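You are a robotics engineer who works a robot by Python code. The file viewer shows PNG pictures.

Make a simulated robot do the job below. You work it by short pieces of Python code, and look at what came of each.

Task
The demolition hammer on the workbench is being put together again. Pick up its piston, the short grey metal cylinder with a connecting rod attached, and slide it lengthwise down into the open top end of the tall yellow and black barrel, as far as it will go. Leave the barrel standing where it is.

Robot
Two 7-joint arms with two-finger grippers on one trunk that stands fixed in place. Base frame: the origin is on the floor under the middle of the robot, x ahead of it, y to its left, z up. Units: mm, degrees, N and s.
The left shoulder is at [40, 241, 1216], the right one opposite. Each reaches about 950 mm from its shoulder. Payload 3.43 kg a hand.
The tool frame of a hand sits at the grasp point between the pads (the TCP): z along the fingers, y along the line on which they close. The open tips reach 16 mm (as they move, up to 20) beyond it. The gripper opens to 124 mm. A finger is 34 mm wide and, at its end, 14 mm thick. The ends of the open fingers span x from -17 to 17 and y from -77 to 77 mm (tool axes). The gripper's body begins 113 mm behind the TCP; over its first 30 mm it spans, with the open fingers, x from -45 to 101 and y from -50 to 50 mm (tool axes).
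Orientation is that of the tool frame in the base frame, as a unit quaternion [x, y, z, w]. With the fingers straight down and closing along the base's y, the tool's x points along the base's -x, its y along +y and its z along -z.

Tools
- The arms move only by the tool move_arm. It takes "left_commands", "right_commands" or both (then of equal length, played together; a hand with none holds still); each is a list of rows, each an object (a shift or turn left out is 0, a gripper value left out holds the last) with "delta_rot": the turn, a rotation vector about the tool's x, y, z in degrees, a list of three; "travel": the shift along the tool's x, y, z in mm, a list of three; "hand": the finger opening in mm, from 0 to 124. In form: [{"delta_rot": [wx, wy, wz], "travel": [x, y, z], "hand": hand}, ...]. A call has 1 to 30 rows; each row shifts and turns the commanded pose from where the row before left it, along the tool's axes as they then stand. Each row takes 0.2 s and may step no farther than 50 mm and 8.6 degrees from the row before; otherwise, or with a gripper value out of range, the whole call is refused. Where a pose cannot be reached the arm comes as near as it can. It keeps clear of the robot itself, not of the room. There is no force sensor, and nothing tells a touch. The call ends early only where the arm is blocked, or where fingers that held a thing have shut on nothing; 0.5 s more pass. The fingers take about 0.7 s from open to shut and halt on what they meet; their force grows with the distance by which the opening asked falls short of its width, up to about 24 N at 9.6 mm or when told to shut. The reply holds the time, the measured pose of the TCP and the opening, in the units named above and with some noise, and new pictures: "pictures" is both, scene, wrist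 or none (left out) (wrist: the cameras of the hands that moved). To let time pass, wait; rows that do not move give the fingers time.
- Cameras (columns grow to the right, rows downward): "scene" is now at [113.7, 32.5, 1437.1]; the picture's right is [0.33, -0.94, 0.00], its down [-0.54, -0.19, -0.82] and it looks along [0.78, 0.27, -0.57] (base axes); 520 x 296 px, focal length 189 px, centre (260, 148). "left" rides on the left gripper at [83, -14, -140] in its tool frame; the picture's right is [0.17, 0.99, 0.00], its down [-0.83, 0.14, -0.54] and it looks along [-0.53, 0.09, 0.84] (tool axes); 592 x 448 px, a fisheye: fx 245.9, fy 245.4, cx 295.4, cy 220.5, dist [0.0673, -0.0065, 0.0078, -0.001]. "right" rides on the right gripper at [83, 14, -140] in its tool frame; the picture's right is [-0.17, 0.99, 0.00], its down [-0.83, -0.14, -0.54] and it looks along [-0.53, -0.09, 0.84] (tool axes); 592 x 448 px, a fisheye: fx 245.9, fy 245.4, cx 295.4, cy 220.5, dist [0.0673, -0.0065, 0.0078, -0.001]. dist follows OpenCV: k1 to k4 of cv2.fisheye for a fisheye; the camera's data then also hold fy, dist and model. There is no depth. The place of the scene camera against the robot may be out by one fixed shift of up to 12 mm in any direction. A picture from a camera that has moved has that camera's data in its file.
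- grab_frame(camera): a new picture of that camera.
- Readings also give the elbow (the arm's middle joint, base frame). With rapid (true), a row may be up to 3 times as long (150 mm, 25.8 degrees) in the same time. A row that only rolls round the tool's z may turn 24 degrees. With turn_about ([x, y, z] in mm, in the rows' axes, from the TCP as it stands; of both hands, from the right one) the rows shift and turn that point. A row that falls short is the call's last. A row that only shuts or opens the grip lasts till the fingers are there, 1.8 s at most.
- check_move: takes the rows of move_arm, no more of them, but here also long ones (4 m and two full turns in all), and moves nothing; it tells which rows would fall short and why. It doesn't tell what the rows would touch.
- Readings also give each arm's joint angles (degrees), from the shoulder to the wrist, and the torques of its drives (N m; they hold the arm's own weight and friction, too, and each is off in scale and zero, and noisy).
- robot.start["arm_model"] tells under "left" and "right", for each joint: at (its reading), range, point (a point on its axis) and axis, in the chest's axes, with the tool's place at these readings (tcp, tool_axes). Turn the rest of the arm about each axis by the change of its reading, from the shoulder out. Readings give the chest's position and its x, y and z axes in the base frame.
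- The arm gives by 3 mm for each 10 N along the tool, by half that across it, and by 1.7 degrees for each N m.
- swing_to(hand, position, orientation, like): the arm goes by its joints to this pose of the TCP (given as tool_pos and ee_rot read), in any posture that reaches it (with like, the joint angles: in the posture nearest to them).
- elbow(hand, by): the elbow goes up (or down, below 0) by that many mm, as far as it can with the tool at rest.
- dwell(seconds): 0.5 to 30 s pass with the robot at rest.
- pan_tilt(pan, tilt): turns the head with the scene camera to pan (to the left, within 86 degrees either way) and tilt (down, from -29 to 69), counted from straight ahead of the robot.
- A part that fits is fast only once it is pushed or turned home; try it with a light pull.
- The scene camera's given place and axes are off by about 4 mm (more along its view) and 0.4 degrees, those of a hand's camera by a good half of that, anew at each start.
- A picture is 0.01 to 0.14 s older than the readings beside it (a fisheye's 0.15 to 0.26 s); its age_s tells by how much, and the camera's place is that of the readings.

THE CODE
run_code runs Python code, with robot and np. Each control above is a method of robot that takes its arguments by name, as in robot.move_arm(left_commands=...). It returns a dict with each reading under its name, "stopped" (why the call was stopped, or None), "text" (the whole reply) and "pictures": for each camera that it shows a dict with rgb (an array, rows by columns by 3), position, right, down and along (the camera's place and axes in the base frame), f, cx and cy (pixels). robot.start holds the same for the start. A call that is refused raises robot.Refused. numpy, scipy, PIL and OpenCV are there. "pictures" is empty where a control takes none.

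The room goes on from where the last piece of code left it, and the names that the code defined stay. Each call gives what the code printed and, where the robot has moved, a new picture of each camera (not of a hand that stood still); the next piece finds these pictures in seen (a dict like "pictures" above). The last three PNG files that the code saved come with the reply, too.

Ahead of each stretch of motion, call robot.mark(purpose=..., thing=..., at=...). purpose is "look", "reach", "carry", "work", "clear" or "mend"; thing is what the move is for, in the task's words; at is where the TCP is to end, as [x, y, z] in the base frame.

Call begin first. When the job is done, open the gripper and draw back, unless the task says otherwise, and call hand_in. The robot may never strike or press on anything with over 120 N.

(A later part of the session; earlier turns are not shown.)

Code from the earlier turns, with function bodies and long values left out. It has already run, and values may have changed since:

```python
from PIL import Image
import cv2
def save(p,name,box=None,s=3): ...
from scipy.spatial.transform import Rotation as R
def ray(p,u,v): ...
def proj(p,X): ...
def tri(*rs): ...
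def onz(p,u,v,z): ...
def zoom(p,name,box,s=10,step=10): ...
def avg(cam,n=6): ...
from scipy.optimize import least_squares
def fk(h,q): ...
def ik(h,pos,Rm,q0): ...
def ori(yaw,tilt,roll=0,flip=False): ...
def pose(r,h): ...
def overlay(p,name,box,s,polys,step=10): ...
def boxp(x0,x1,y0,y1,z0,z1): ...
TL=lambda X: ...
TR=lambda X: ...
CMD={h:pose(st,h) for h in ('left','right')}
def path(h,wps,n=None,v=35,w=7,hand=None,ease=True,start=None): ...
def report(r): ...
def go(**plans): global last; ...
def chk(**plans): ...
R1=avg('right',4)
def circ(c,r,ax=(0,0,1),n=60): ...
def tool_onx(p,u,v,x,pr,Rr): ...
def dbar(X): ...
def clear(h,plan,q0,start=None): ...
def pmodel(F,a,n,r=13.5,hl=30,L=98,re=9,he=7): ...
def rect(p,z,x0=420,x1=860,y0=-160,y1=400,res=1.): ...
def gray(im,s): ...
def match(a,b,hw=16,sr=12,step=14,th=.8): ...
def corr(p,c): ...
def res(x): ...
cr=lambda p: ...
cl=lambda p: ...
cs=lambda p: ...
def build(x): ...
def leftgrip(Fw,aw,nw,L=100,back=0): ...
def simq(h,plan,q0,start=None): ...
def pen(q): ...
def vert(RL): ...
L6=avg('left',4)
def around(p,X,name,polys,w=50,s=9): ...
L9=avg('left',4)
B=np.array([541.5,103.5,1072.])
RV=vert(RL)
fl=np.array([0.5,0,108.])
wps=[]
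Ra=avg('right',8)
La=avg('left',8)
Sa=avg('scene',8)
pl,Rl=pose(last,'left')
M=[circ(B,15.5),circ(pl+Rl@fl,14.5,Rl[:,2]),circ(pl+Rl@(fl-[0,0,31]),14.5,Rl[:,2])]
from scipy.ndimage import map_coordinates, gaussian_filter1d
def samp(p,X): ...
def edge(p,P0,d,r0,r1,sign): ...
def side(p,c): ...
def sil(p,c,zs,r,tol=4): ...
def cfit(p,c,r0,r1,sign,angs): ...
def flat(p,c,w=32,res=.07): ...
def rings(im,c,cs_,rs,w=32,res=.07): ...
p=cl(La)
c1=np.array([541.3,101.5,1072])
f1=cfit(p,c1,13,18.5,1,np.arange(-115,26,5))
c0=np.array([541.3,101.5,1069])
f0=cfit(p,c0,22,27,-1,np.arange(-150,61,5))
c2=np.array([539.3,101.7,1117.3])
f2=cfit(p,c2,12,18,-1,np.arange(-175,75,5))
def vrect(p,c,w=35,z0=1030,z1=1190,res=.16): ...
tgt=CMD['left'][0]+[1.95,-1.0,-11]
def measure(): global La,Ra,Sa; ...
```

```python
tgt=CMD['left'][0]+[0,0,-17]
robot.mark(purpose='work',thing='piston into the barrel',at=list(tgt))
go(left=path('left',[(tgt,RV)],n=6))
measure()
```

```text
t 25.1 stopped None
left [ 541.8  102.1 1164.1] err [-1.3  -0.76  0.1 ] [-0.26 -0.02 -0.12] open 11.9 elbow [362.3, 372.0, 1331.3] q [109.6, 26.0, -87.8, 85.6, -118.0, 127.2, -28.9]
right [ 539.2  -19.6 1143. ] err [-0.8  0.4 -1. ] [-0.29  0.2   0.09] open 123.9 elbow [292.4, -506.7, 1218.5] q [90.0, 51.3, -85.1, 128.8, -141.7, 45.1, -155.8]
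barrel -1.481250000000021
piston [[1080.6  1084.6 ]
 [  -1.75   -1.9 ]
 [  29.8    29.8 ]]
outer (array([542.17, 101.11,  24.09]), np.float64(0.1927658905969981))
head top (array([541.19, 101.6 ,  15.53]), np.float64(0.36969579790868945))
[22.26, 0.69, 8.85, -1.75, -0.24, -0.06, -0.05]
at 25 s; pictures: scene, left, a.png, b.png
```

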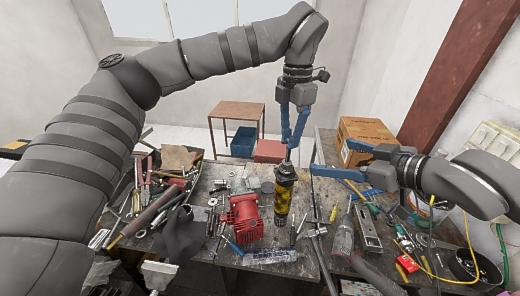

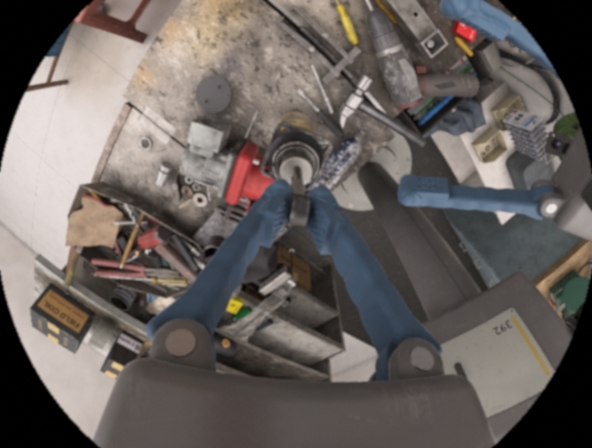

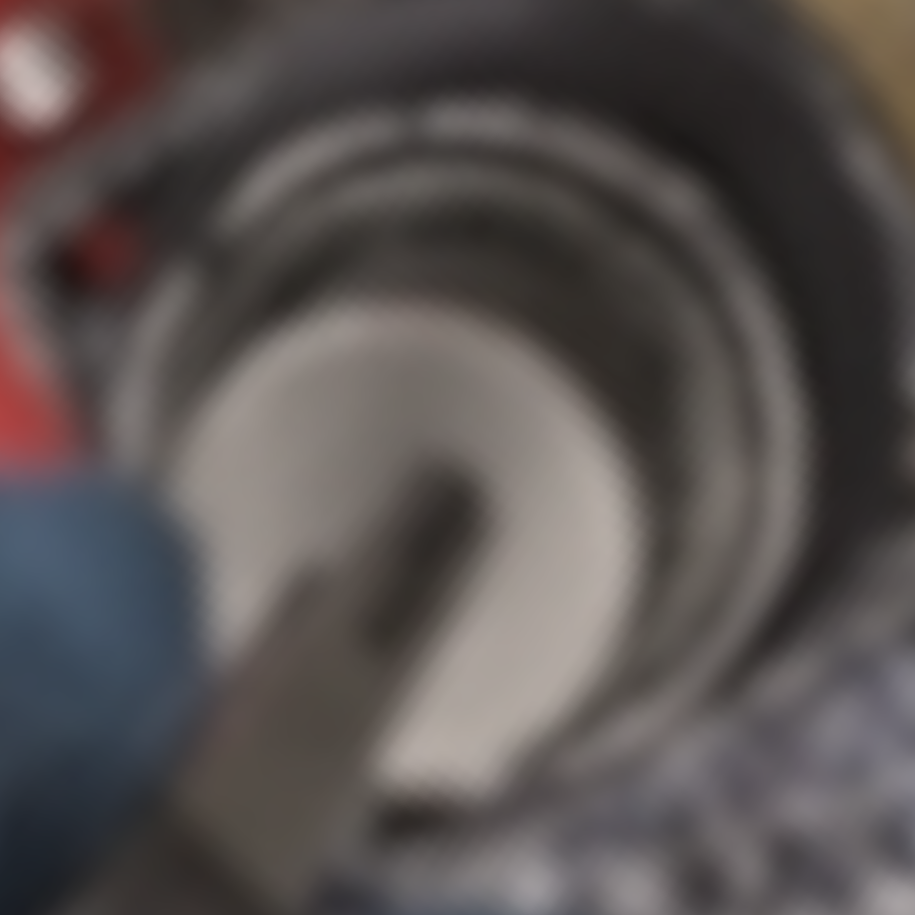

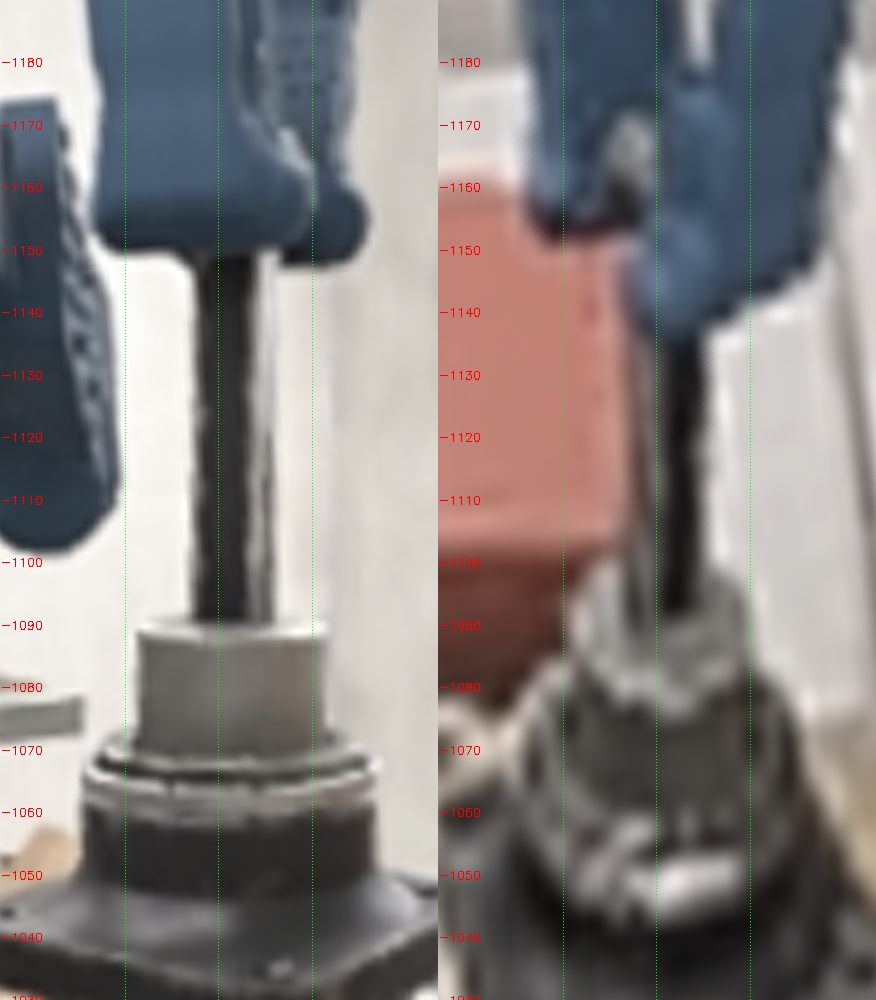

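```python
robot.mark(purpose='work',thing='piston into the barrel',at=[542,102,1092])
ref=La['rgb'][196:224,293:307].astype(np.float32).mean(2)
def slip():
    im=robot.grab_frame(camera='left')['pictures']['left']['rgb'][186:244,288:312].astype(np.float32).mean(2)
    c=cv2.matchTemplate(im,ref,cv2.TM_CCOEFF_NORMED);i,j=np.unravel_index(c.argmax(),c.shape);return i-10,j-5,round(float(c.max()),2)
tq=last['left_joint torques'][0];first=True
while CMD['left'][0][2]>1092.5:
    tgt=CMD['left'][0]+[-.3 if first else 0,.1 if first else 0,-12];first=False
    pl_=path('left',[(tgt,RV)],n=2);last=robot.move_arm(left_commands=pl_[0]);CMD['left']=pl_[1]
    pl,Rl=pose(last,'left');sl_=slip()
    bo=sil(cr(robot.grab_frame(camera='right')['pictures']['right']),B,[1054,1056,1058,1060],23.5)[1][:,1].mean()
    print(pl,pl-tgt,last['left_joint torques'],sl_,'barrel %.2f'%bo,last['stopped'])
    if last['stopped'] or pl[2]-tgt[2]>1.4 or tq-last['left_joint torques'][0]>2.5 or abs(sl_[0])>1 or abs(bo+1.48)>1.5:break
    tq=last['left_joint torques'][0]
measure()
```

```text
[ 541.7  102.1 1158.4] [-1.1  -0.86  6.4 ] [17.04, 0.09, 5.44, -1.04, -0.29, -0.11, -0.03] (np.int64(0), np.int64(0), 1.0) barrel -1.42 None
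barrel -1.4312500000000203
piston [[1078.9 ]
 [  -1.55]
 [  29.9 ]]
outer (array([542.2 ,  99.92,  23.97]), np.float64(0.1729232993240084))
head top (array([541.21, 100.74,  15.26]), np.float64(0.15507648646378222))
[17.04, 0.09, 5.44, -1.04, -0.29, -0.11, -0.03]
at 26 s; pictures: scene, left, a.png, b.png
```

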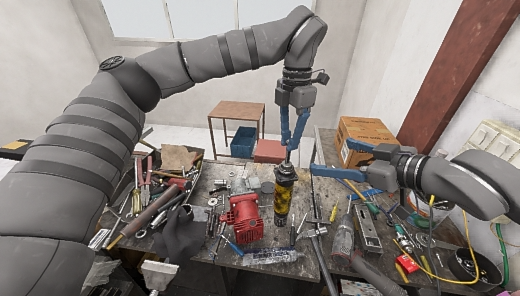

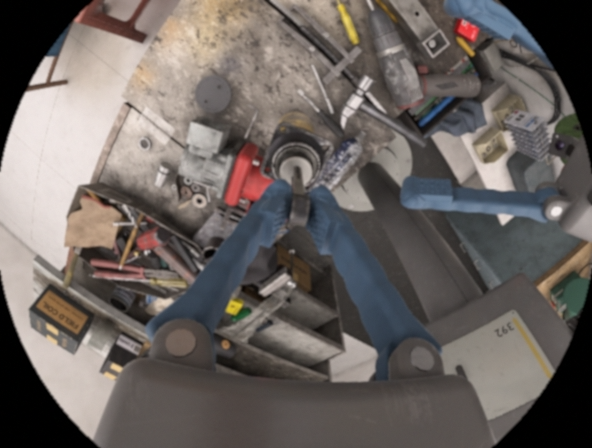

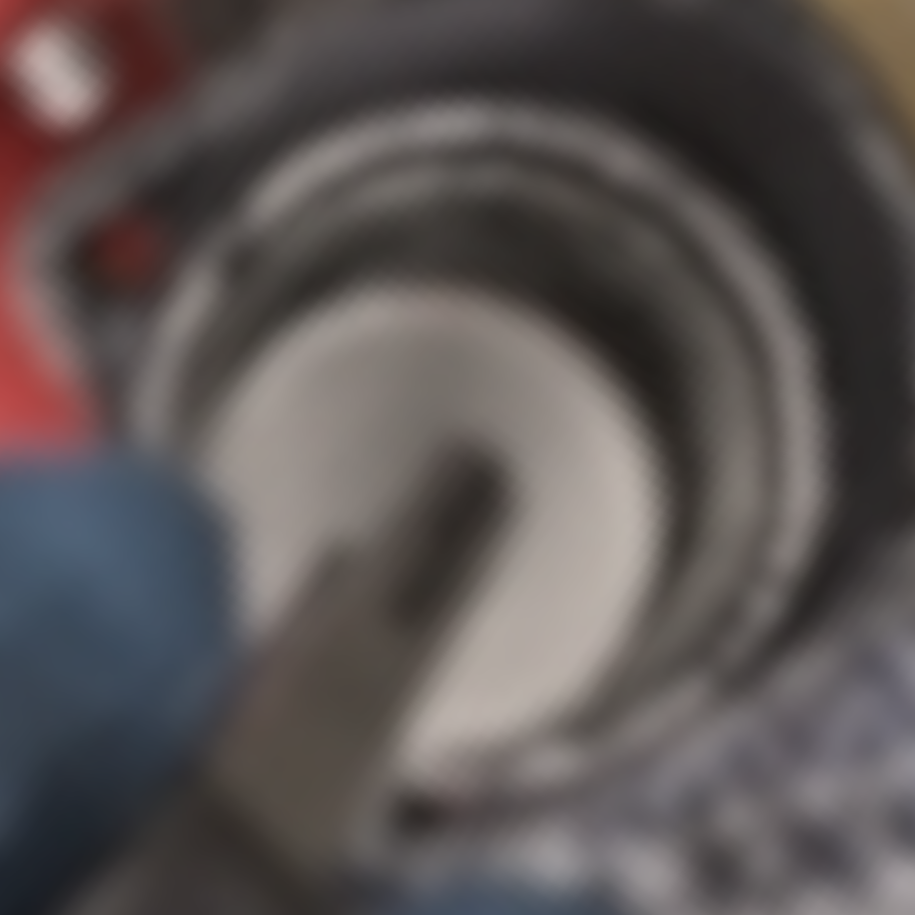

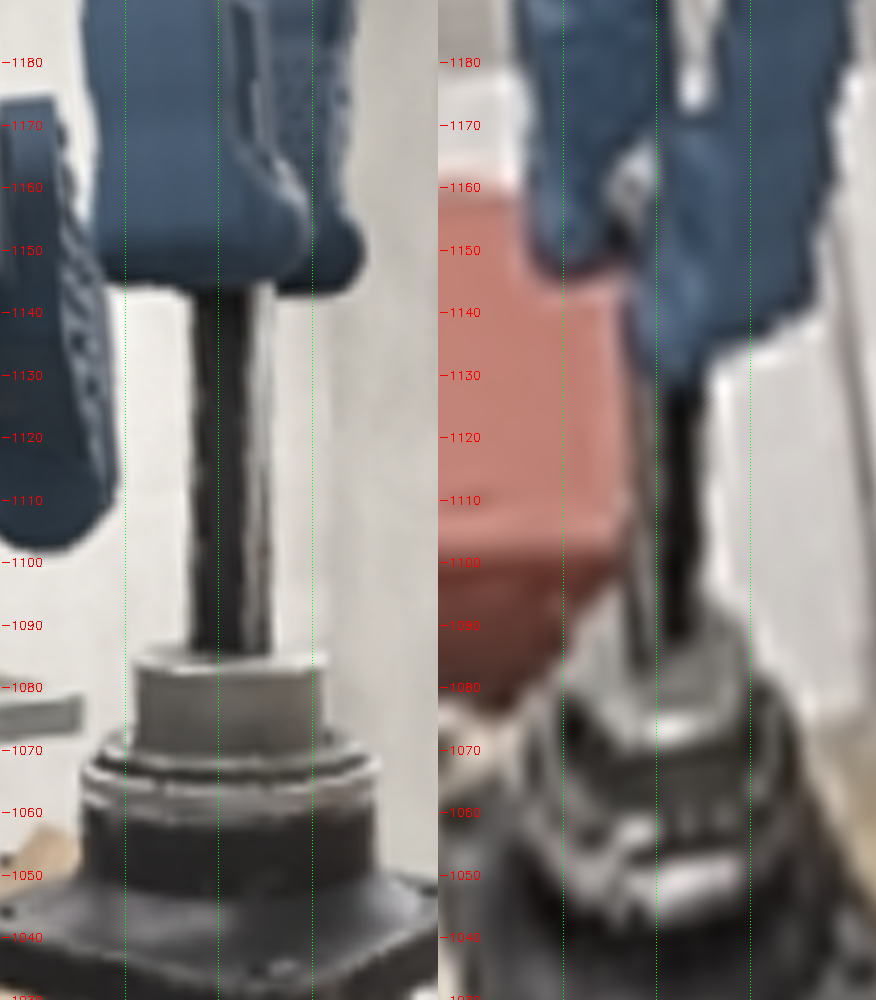

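```python
Bc=np.array([542,101.5,1071.5])
def bright(p):
    q=dict(p);q['rgb']=(np.clip(p['rgb'].astype(float)/90,0,1)**.6*255).astype(np.uint8);return q
Ms=[circ(Bc,16),circ(Bc-[0,0,9],15.5),circ(Bc-[0,0,19],15.5)]
def both(p,name,w=26,s=14):
    around(bright(p),Bc,'t1.jpg',[],w,s);around(bright(p),Bc,'t2.jpg',Ms,w,s)
    Image.fromarray(np.hstack([np.array(Image.open('t1.jpg')),np.array(Image.open('t2.jpg'))])).save(name)
both(cr(R1),'a.png');both(cl(L9),'b.png');both(cl(L6),'c.png')
print(last['text'])
```

```text
t: 25.7
left_tool_pos: [541.7, 102.1, 1158.4]
left_ee_rot: [0.922, -0.386, 0.003, 0.002]
left_opening: 11.9
left_joint angles: [109.0, 26.4, -87.6, 86.4, -118.2, 126.5, -28.1]
left_joint torques: [17.04, 0.09, 5.44, -1.04, -0.29, -0.11, -0.03]
left_elbow: [360.9, 377.4, 1330.5]
right_tool_pos: [538.9, -19.7, 1143.1]
right_ee_rot: [-0.431, 0.719, 0.175, 0.517]
right_opening: 123.9
right_joint angles: [90.0, 51.3, -85.1, 128.8, -141.7, 45.1, -155.8]
right_joint torques: [15.33, -0.19, 9.29, 0.54, -0.43, -0.37, -0.01]
right_elbow: [292.4, -506.7, 1218.5]
left joints allow a turn about the tool's z of: [150.0, -220.0]
chest position: [-0.4, 1.0, 1216.1]
chest axes: [[1.0, 0.0, 0.0003], [0.0, 1.0, 0.0001], [-0.0003, -0.0001, 1.0]]
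head pan, tilt: [19.1, 34.6]
at 26 s; pictures: a.png, b.png, c.png
```

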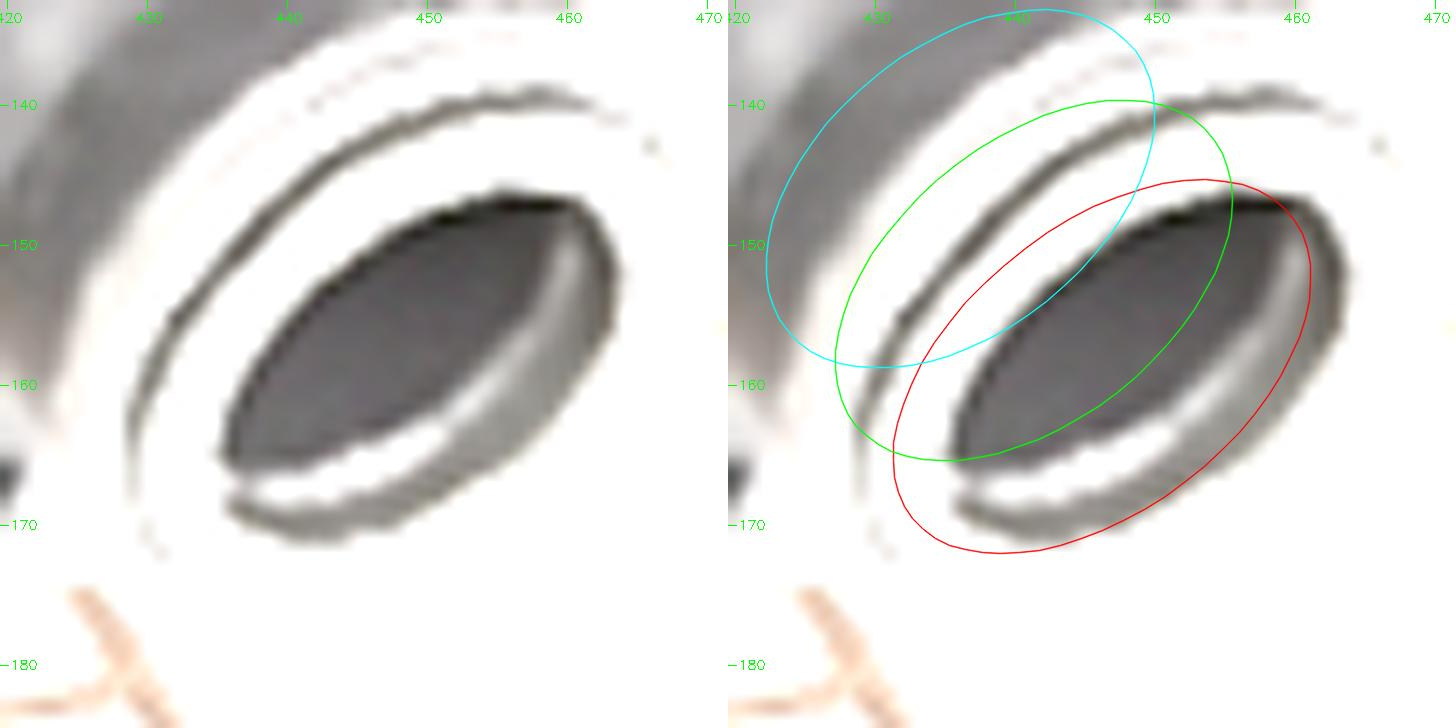

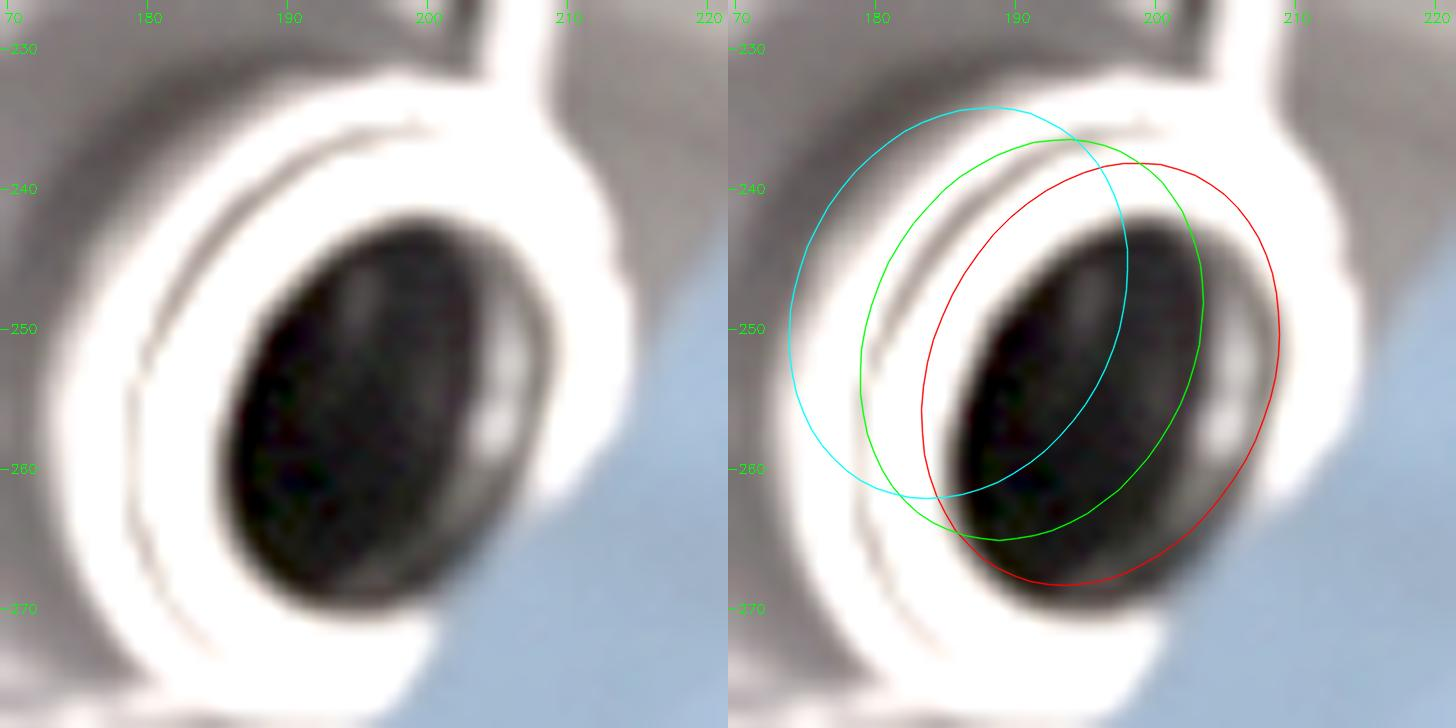

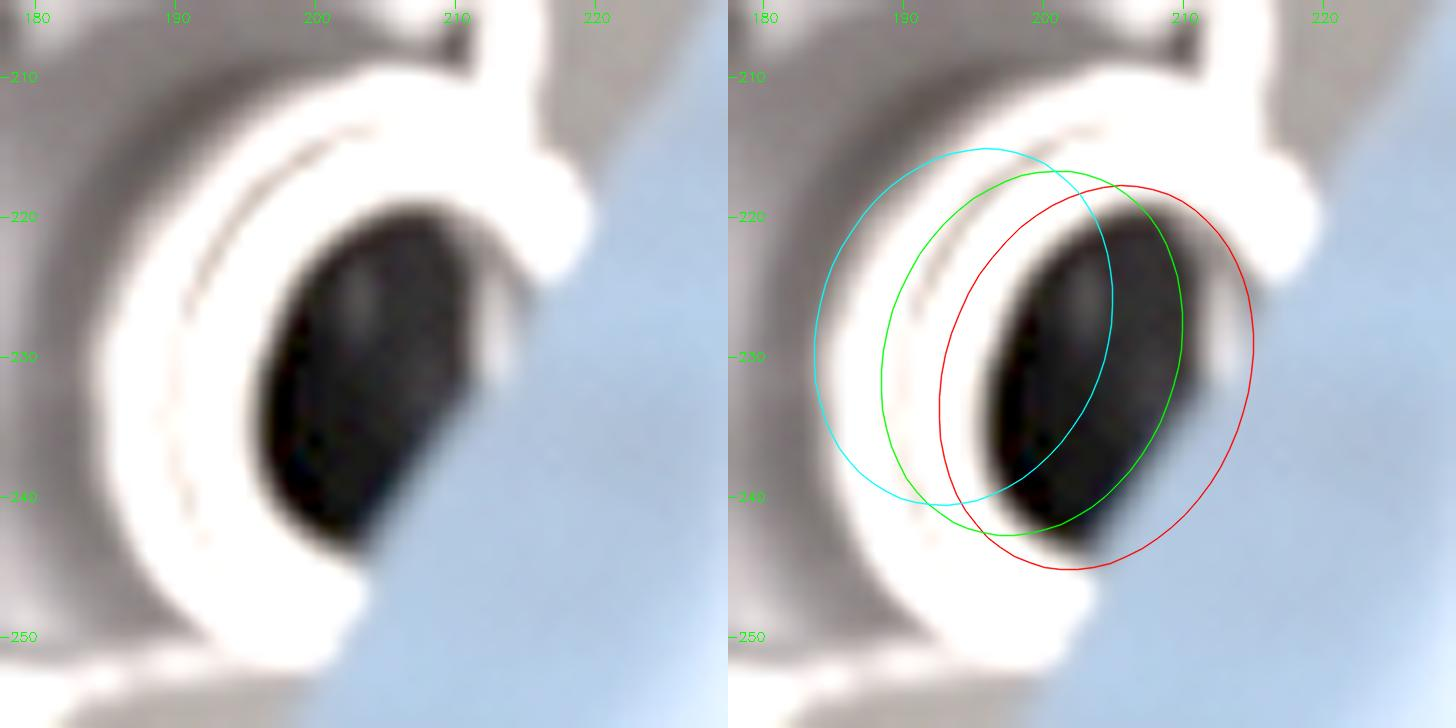

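```python
def step(d,n=2,Rm=None):
    global last
    tgt=CMD['left'][0]+d
    pl_=path('left',[(tgt,CMD['left'][1] if Rm is None else Rm)],n=n,ease=False);last=robot.move_arm(left_commands=pl_[0]);CMD['left']=pl_[1]
    pl,Rl=pose(last,'left');sl_=slip()
    bo=sil(cr(robot.grab_frame(camera='right')['pictures']['right']),B,[1054,1056,1058,1060],23.5)[1][:,1].mean()
    print(last['t'],pl,pl-tgt,np.degrees(R.from_matrix(Rl@CMD['left'][1].T).as_rotvec()),last['left_joint torques'],[float(a) for a in sl_],'barrel %.2f'%bo,last['left_opening'],last['stopped'])
    return pl-tgt,sl_,bo
robot.mark(purpose='work',thing='piston into the barrel',at=[542,102,1092])
step([0,0,-4]);measure()
```

```text
26.5 [ 541.3  101.  1156.9] [-1.5  -1.96  8.9 ] [ 0.02 -0.26 -0.07] [15.56, 0.47, 4.02, -0.65, -0.24, -0.06, -0.01] [0.0, 0.0, 1.0] barrel -1.47 11.9 None
barrel -1.4875000000000211
outer (array([541.91, 101.39,  24.29]), np.float64(0.6000007777870692))
head top (array([541.87, 101.53,  15.32]), np.float64(0.1561608795537821))
[15.56, 0.47, 4.02, -0.65, -0.24, -0.06, -0.01]
at 26 s; pictures: scene, a.png, b.png
```

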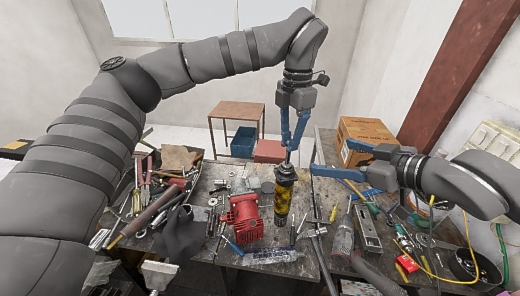

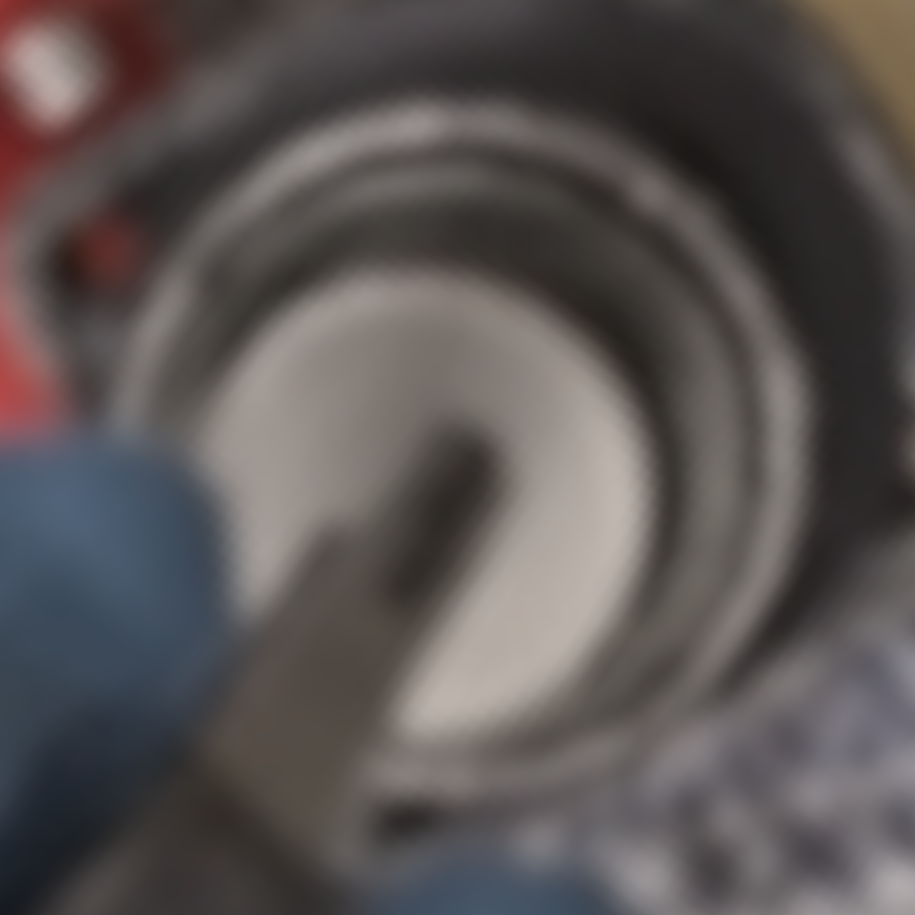

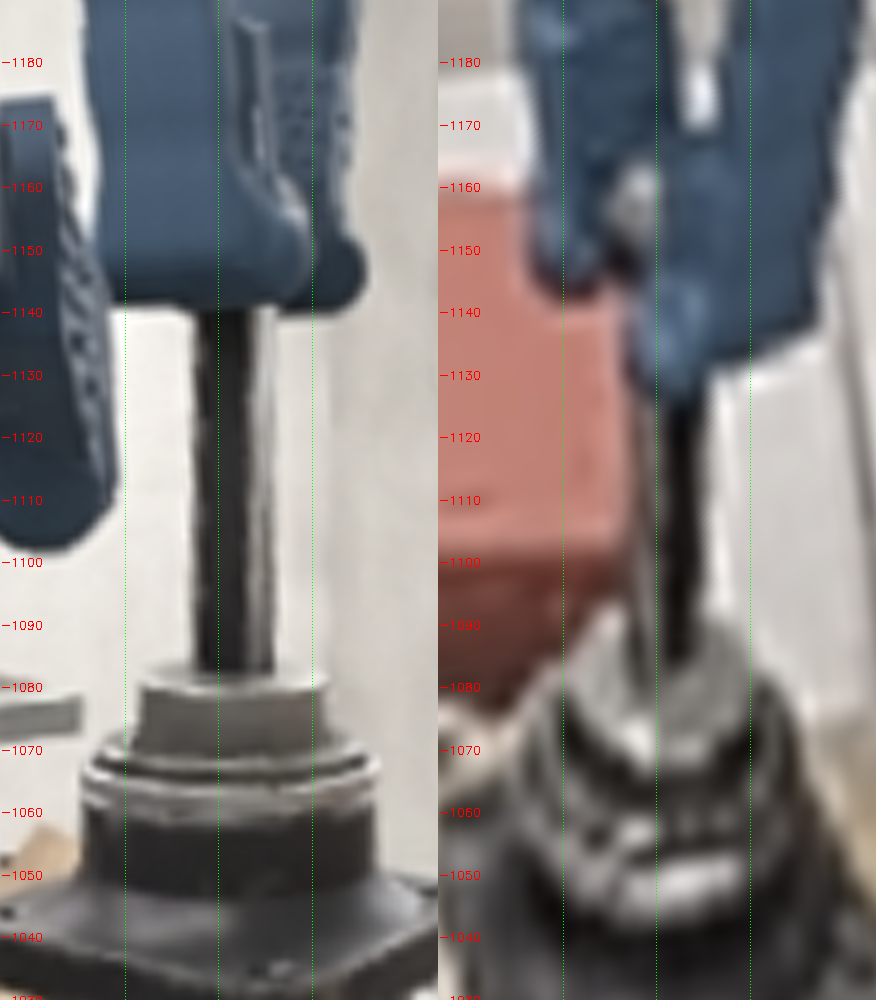

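```python
robot.mark(purpose='work',thing='piston into the barrel',at=[542,102,1092])
for i in range(9):
    z0=last['left_tool_pos'][2]
    if z0<1093.5:break
    d=min(10,z0-1092)
    e,sl_,bo=step([0,0,-d],n=3)
    if last['stopped'] or z0-last['left_tool_pos'][2]<.4*d or last['left_joint torques'][0]<6 or abs(sl_[0])>1 or abs(bo+1.48)>1.5:break
measure()
```

```text
27.4 [ 541.9  102.5 1146.3] [-0.9  -0.46  8.3 ] [ 0.02 -0.26  0.03] [15.05, 0.0, 4.32, -0.43, -0.19, -0.05, 0.0] [0.0, 0.0, 1.0] barrel -1.46 11.9 None
28.5 [ 541.5  102.3 1136. ] [-1.3  -0.66  8.  ] [-0.03 -0.36  0.03] [15.52, -0.21, 3.91, -0.4, -0.33, -0.06, -0.02] [0.0, 0.0, 1.0] barrel -1.46 11.9 None
29.6 [ 542.1  103.  1126.3] [-0.7   0.04  8.3 ] [-0.09 -0.21  0.03] [15.38, -0.65, 3.94, -0.85, -0.3, -0.06, -0.03] [0.0, 0.0, 1.0] barrel -1.40 11.9 None
30.7 [ 540.8  101.3 1117.4] [-2.   -1.66  9.4 ] [ 0.02 -0.26 -0.07] [15.76, 0.09, 3.92, -0.7, -0.28, -0.1, -0.04] [0.0, 0.0, 1.0] barrel -1.45 11.9 None
31.6 [ 542.8  101.9 1106.6] [ 0.   -1.06  8.6 ] [ 0.02 -0.26  0.03] [15.43, -0.81, 4.09, -0.69, -0.3, -0.09, -0.06] [0.0, 0.0, 1.0] barrel -1.41 11.9 None
32.7 [ 541.4  101.8 1098.2] [-1.4  -1.16 10.2 ] [-0.03 -0.36 -0.07] [15.7, 0.6, 4.09, -0.26, -0.23, -0.02, -0.07] [0.0, 0.0, 1.0] barrel -1.46 11.9 None
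33.6 [ 542.4  101.4 1091.5] [-0.4  -1.56  9.7 ] [ 0.02 -0.26  0.03] [15.75, 0.62, 4.23, -0.3, -0.26, -0.04, -0.02] [0.0, 0.0, 0.99] barrel -1.46 11.9 None
barrel -1.4500000000000206
outer (array([542.27, 101.6 ,  24.36]), np.float64(0.9034497391388286))
head top (array([543.25,  97.64,  14.41]), np.float64(2.0132612998019943))
[15.75, 0.62, 4.23, -0.3, -0.26, -0.04, -0.02]
at 34 s; pictures: scene, left, a.png, b.png
```

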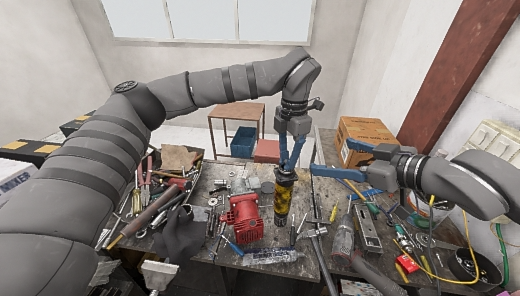

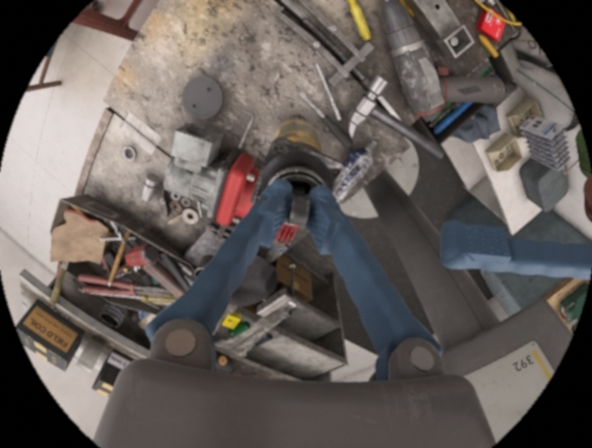

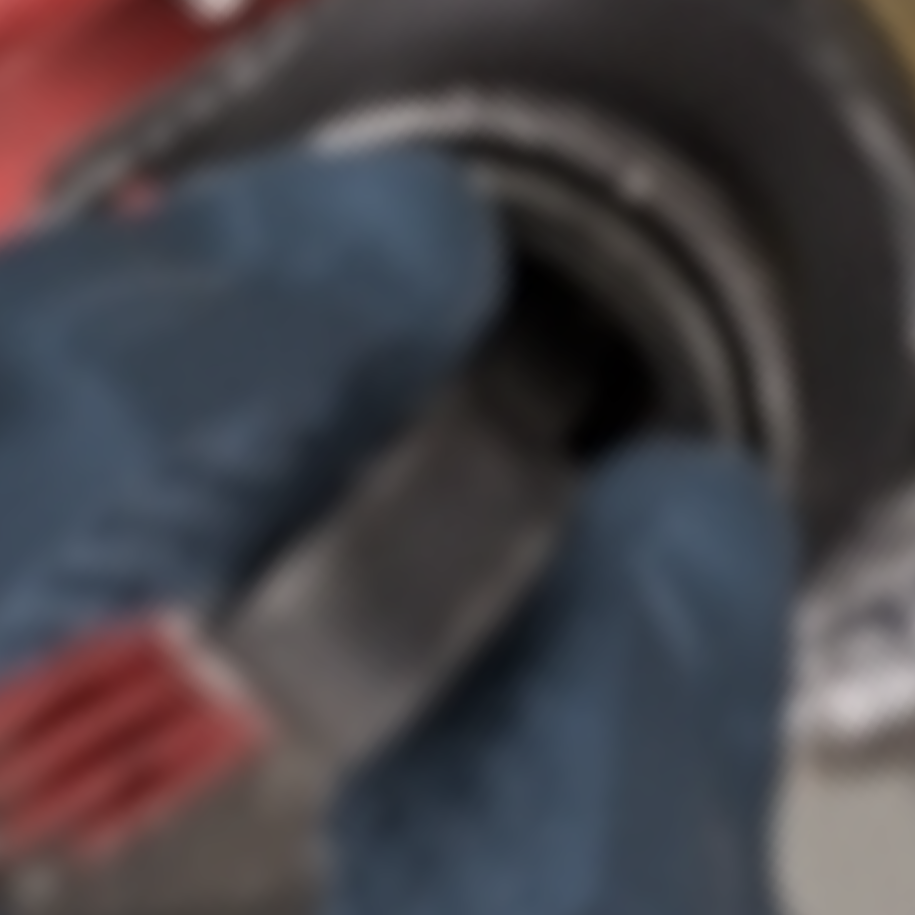

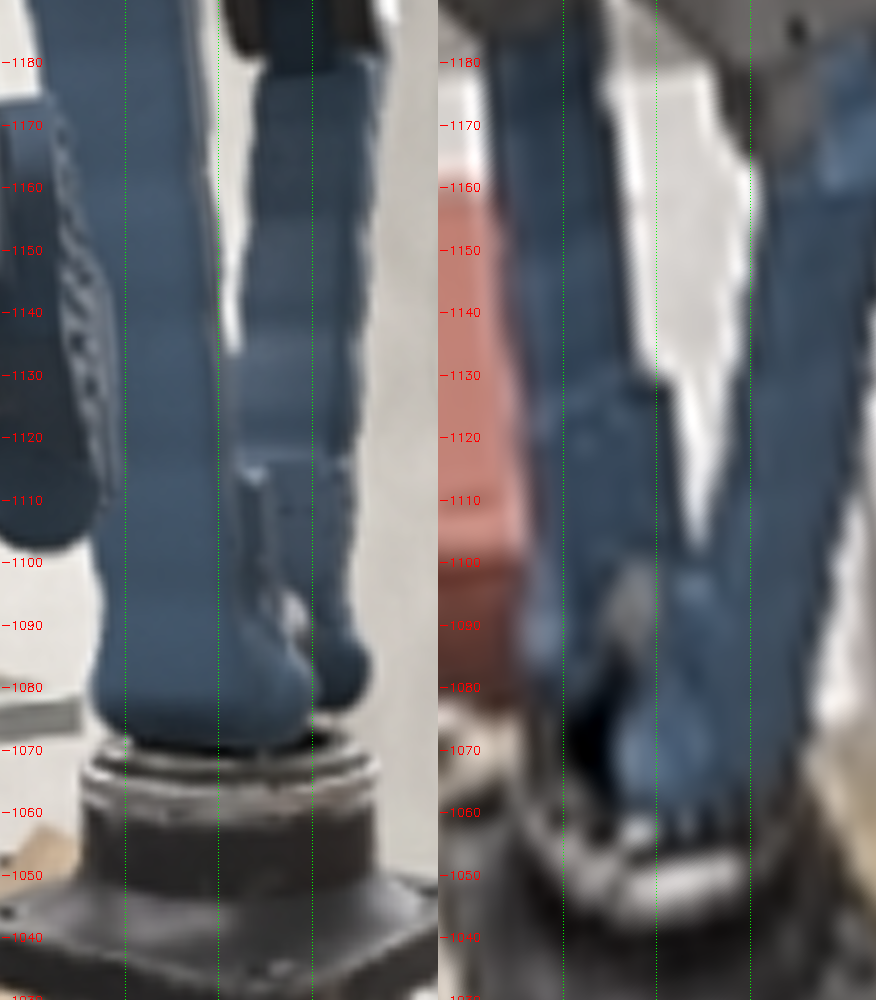

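```python
robot.mark(purpose='reach',thing='top of the connecting rod',at=[542,102,1120])
step([-.5,-.5,9.5],n=2)
go(left=([{'hand':24}],CMD['left']))
go(left=path('left',[(np.r_[CMD['left'][0][:2],1121],RV)],n=3))
Ra=avg('right',4);La=avg('left',4);Sa=avg('scene',4)
Image.fromarray(np.hstack([vrect(cr(Ra),B),vrect(cs(Sa),B)])).save('b.png')
around(cl(La),B+[0,0,20],'a.png',[],45,10)
```

```text
34.2 [ 541.7  102.4 1094.4] [-0.6  -0.06  3.1 ] [-0.04 -0.11  0.03] [21.37, -0.33, 7.83, -1.34, -0.11, 0.1, -0.12] [0.0, 0.0, 0.99] barrel -1.49 11.9 None
t 35.0 stopped None
left [ 541.9  102.8 1093.2] err [-0.4   0.34  1.9 ] [-0.04 -0.11  0.03] open 23.9 elbow [372.5, 384.0, 1284.6] q [101.6, 27.7, -86.9, 91.1, -121.5, 121.7, -22.8]
right [ 538.3  -19.  1143.9] err [-1.7  1.  -0.1] [-0.27  0.14  0.14] open 123.9 elbow [294.2, -508.0, 1216.0] q [90.0, 51.3, -85.1, 128.8, -141.7, 45.1, -155.8]
t 36.2 stopped None
left [ 542.3  103.1 1124.1] err [0.   0.64 3.1 ] [-0.04 -0.11  0.03] open 23.9 elbow [368.6, 382.2, 1305.2] q [104.9, 27.2, -87.1, 89.2, -120.1, 124.0, -25.1]
right [ 538.4  -19.  1143.9] err [-1.6  1.  -0.1] [-0.27  0.14  0.14] open 123.9 elbow [291.2, -507.5, 1219.3] q [90.0, 51.3, -85.1, 128.8, -141.7, 45.1, -155.8]
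at 36 s; pictures: scene, left, b.png, a.png
```

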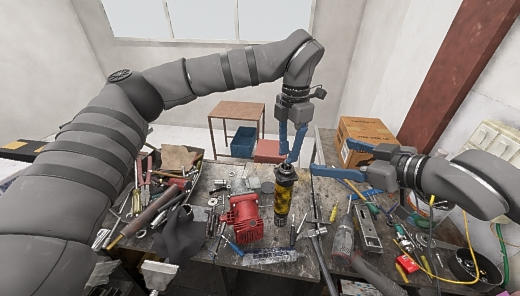

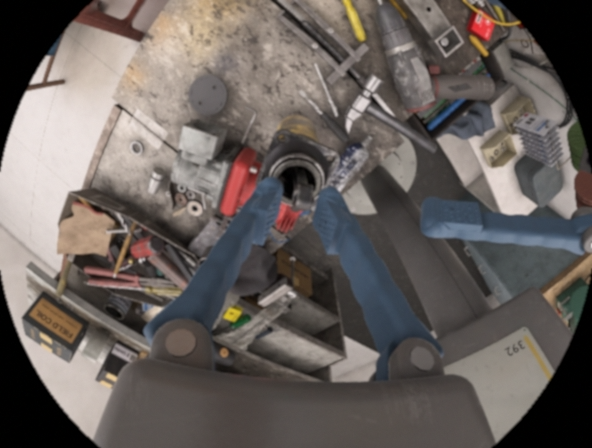

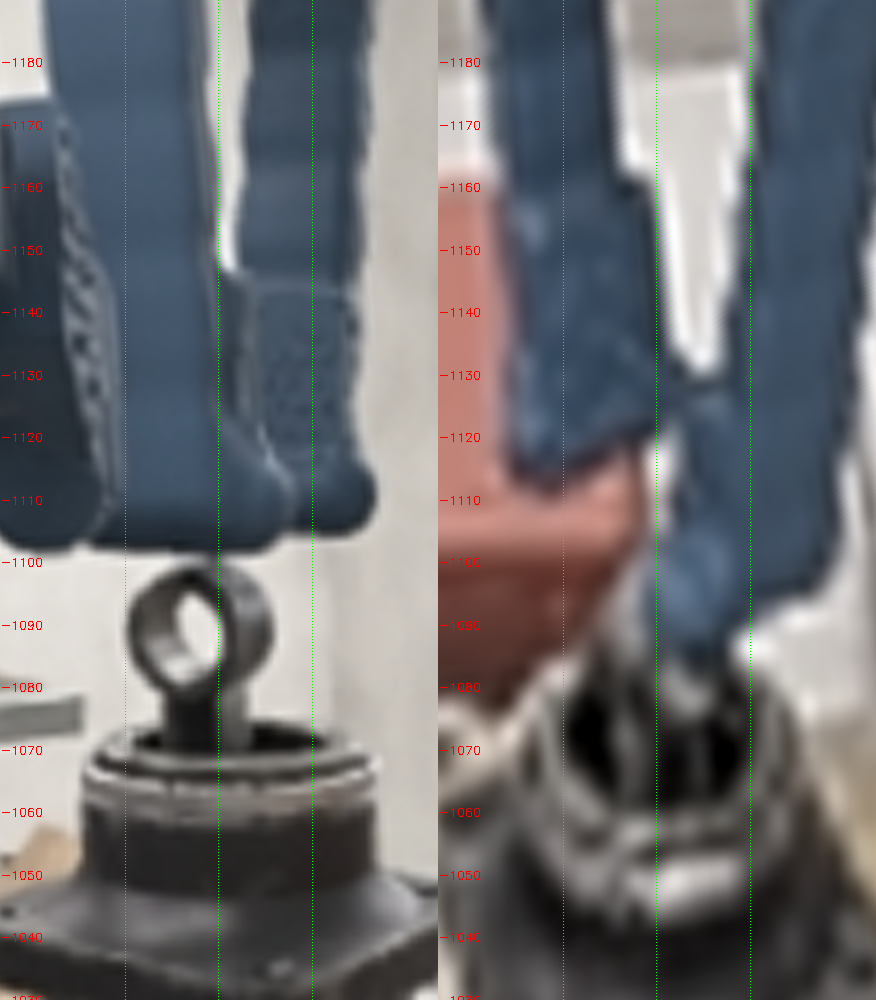

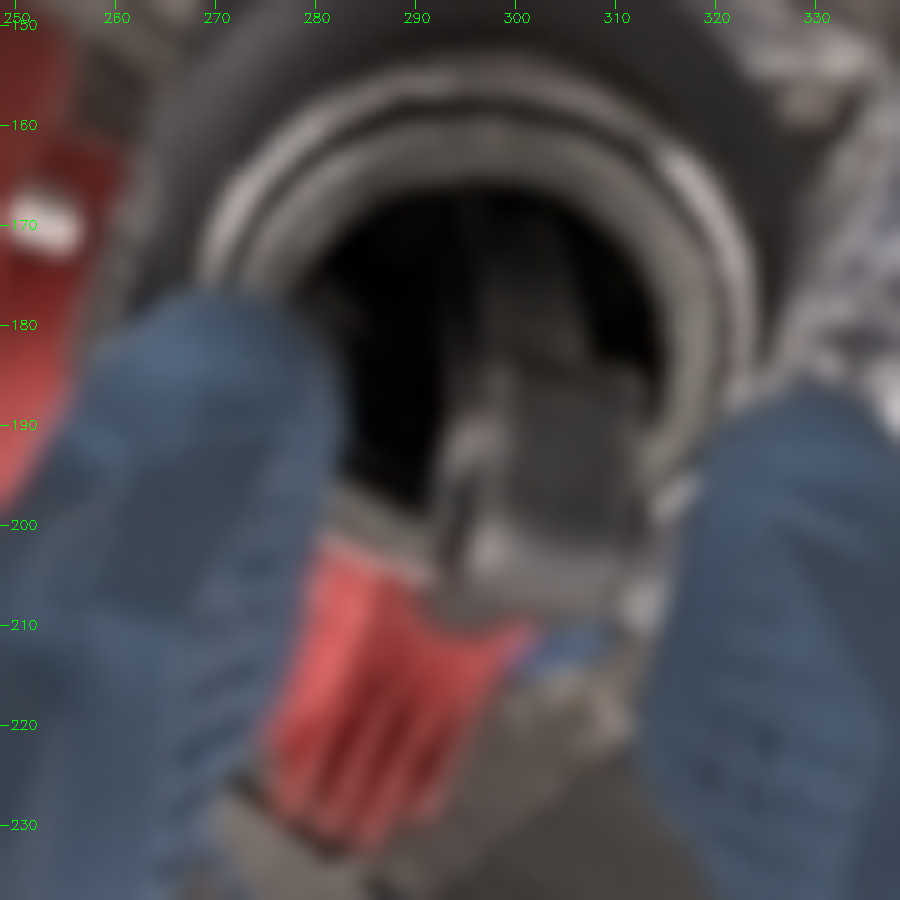

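```python
axis_xy=CMD['left'][0][:2].copy()
robot.mark(purpose='work',thing='piston into the barrel',at=[542,102,1092])
pl_=path('left',[(CMD['left'][0]+[-5,-1.2,0],RV)],n=1,hand=12);pl_[0].append({'hand':0})
go(left=pl_);print(last['left_joint torques'])
step([0,0,-10],n=3)
Ra=avg('right',3);im1=vrect(cr(Ra),B,z1=1130,res=.11)
e,_,bo=step([3,.7,-7],n=3)
Ra=avg('right',3);La=avg('left',3);Sa=avg('scene',3)
Image.fromarray(np.hstack([im1,vrect(cr(Ra),B,z1=1130,res=.11)])).save('b.png')
around(cl(La),B+[0,0,20],'a.png',[],45,10)
```

```text
t 37.1 stopped None
left [ 535.   101.6 1123.1] err [-2.3   0.34  2.1 ] [-0.04 -0.11  0.03] open 0.0 elbow [366.6, 383.7, 1306.1] q [104.9, 27.3, -86.9, 90.2, -120.0, 124.1, -24.3]
right [ 538.4  -19.  1143.9] err [-1.6  1.  -0.1] [-0.27  0.14  0.14] open 123.9 elbow [291.7, -509.3, 1216.8] q [90.0, 51.3, -85.1, 128.8, -141.7, 45.1, -155.8]
[21.66, 0.41, 8.69, -1.92, -0.22, 0.03, -0.11]
38.1 [ 536.6  100.5 1115.7] [-0.7  -0.76  4.7 ] [ 0.02 -0.26  0.03] [19.6, 0.63, 7.53, -0.92, -0.25, -0.05, -0.05] [10.0, 2.0, 0.85] barrel -1.41 0.0 None
39.0 [ 540.5  101.7 1112.2] [ 0.2  -0.26  8.2 ] [ 0.18 -0.45  0.03] [15.66, -0.74, 4.31, -0.15, -0.15, -0.02, -0.04] [11.0, 2.0, 0.85] barrel -1.46 0.0 None
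at 39 s; pictures: scene, left, b.png, a.png
```

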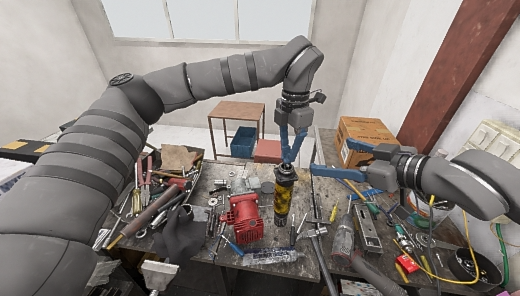

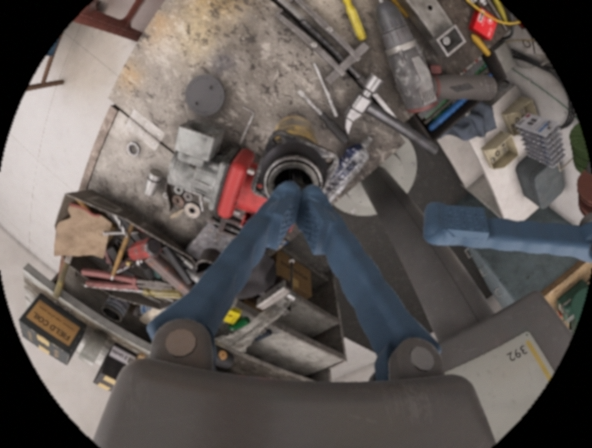

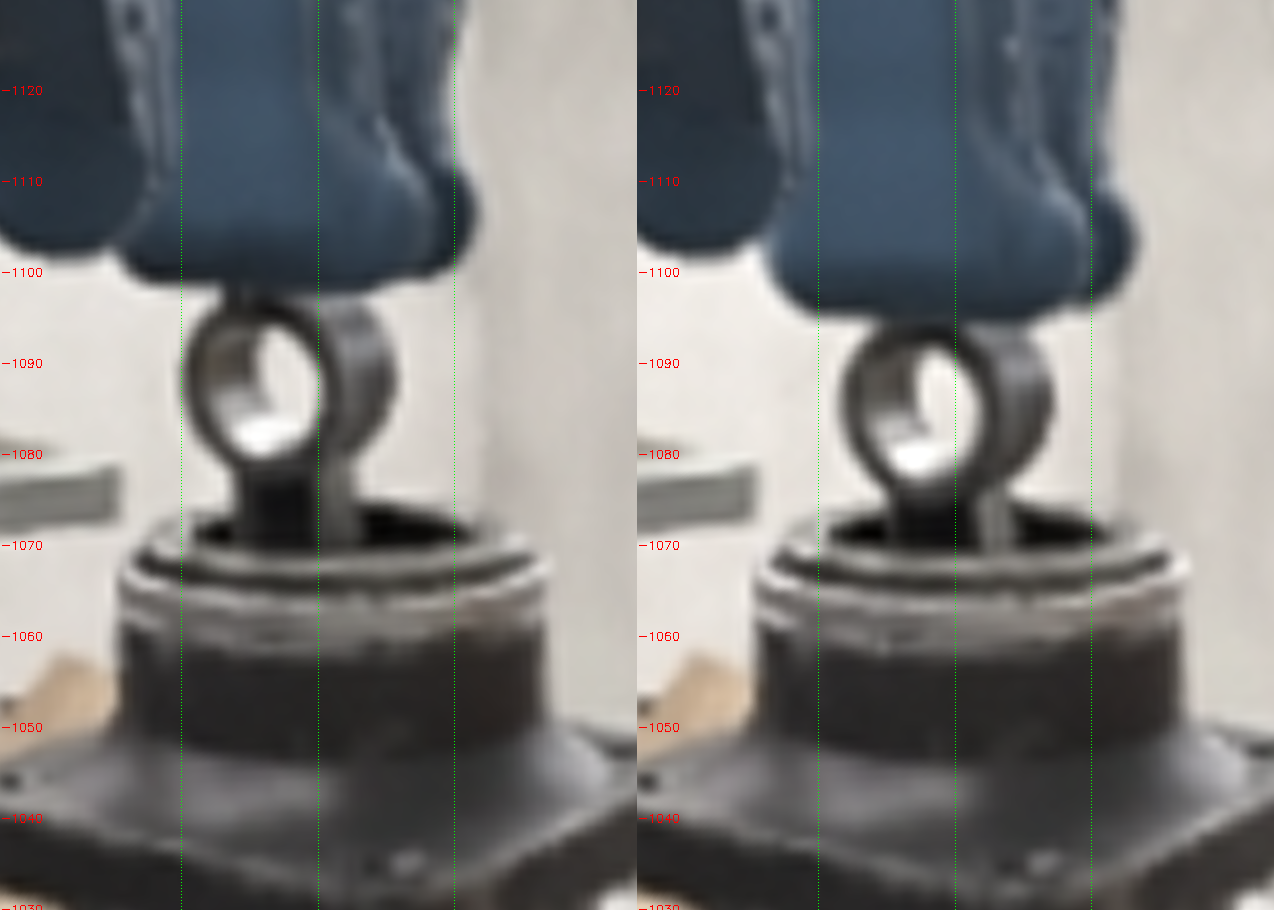

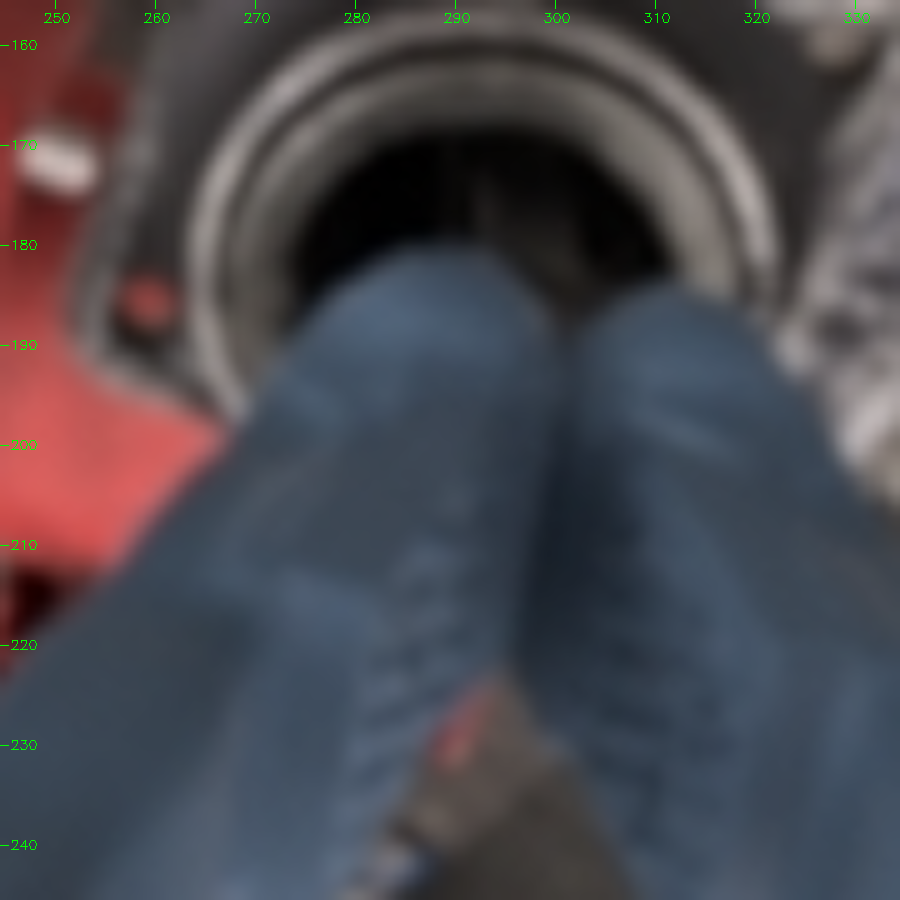

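```python
robot.mark(purpose='work',thing='piston into the barrel',at=[542,102,1090])
ims=[]
for d in ([2,.5,-7],[0,0,-7],[0,0,-7]):
    e,_,bo=step(d,n=2)
    Ra=avg('right',3);ims.append(vrect(cr(Ra),B,w=30,z0=1040,z1=1120,res=.11))
    if last['stopped'] or last['left_joint torques'][0]<12 or abs(bo+1.48)>1.5:break
Image.fromarray(np.hstack(ims)).save('b.png')
```

```text
39.9 [ 540.8  102.3 1106.8] [-1.5  -0.16  9.8 ] [ 0.18 -0.45  0.03] [15.09, -0.91, 4.1, -0.72, 0.02, -0.06, -0.14] [11.0, 2.0, 0.86] barrel -1.47 0.0 None
40.7 [ 541.   100.7 1098.8] [-1.3  -1.76  8.8 ] [ 0.18 -0.45  0.03] [15.11, -0.32, 4.71, 0.0, 0.07, -0.04, -0.02] [12.0, 2.0, 0.85] barrel -1.47 0.0 None
41.6 [ 541.   101.7 1092. ] [-1.3  -0.76  9.  ] [ 0.02 -0.26  0.03] [15.07, -1.18, 4.28, -0.45, -0.06, -0.06, -0.03] [12.0, 3.0, 0.83] barrel -1.37 0.0 None
at 42 s; pictures: scene, left, b.png
```

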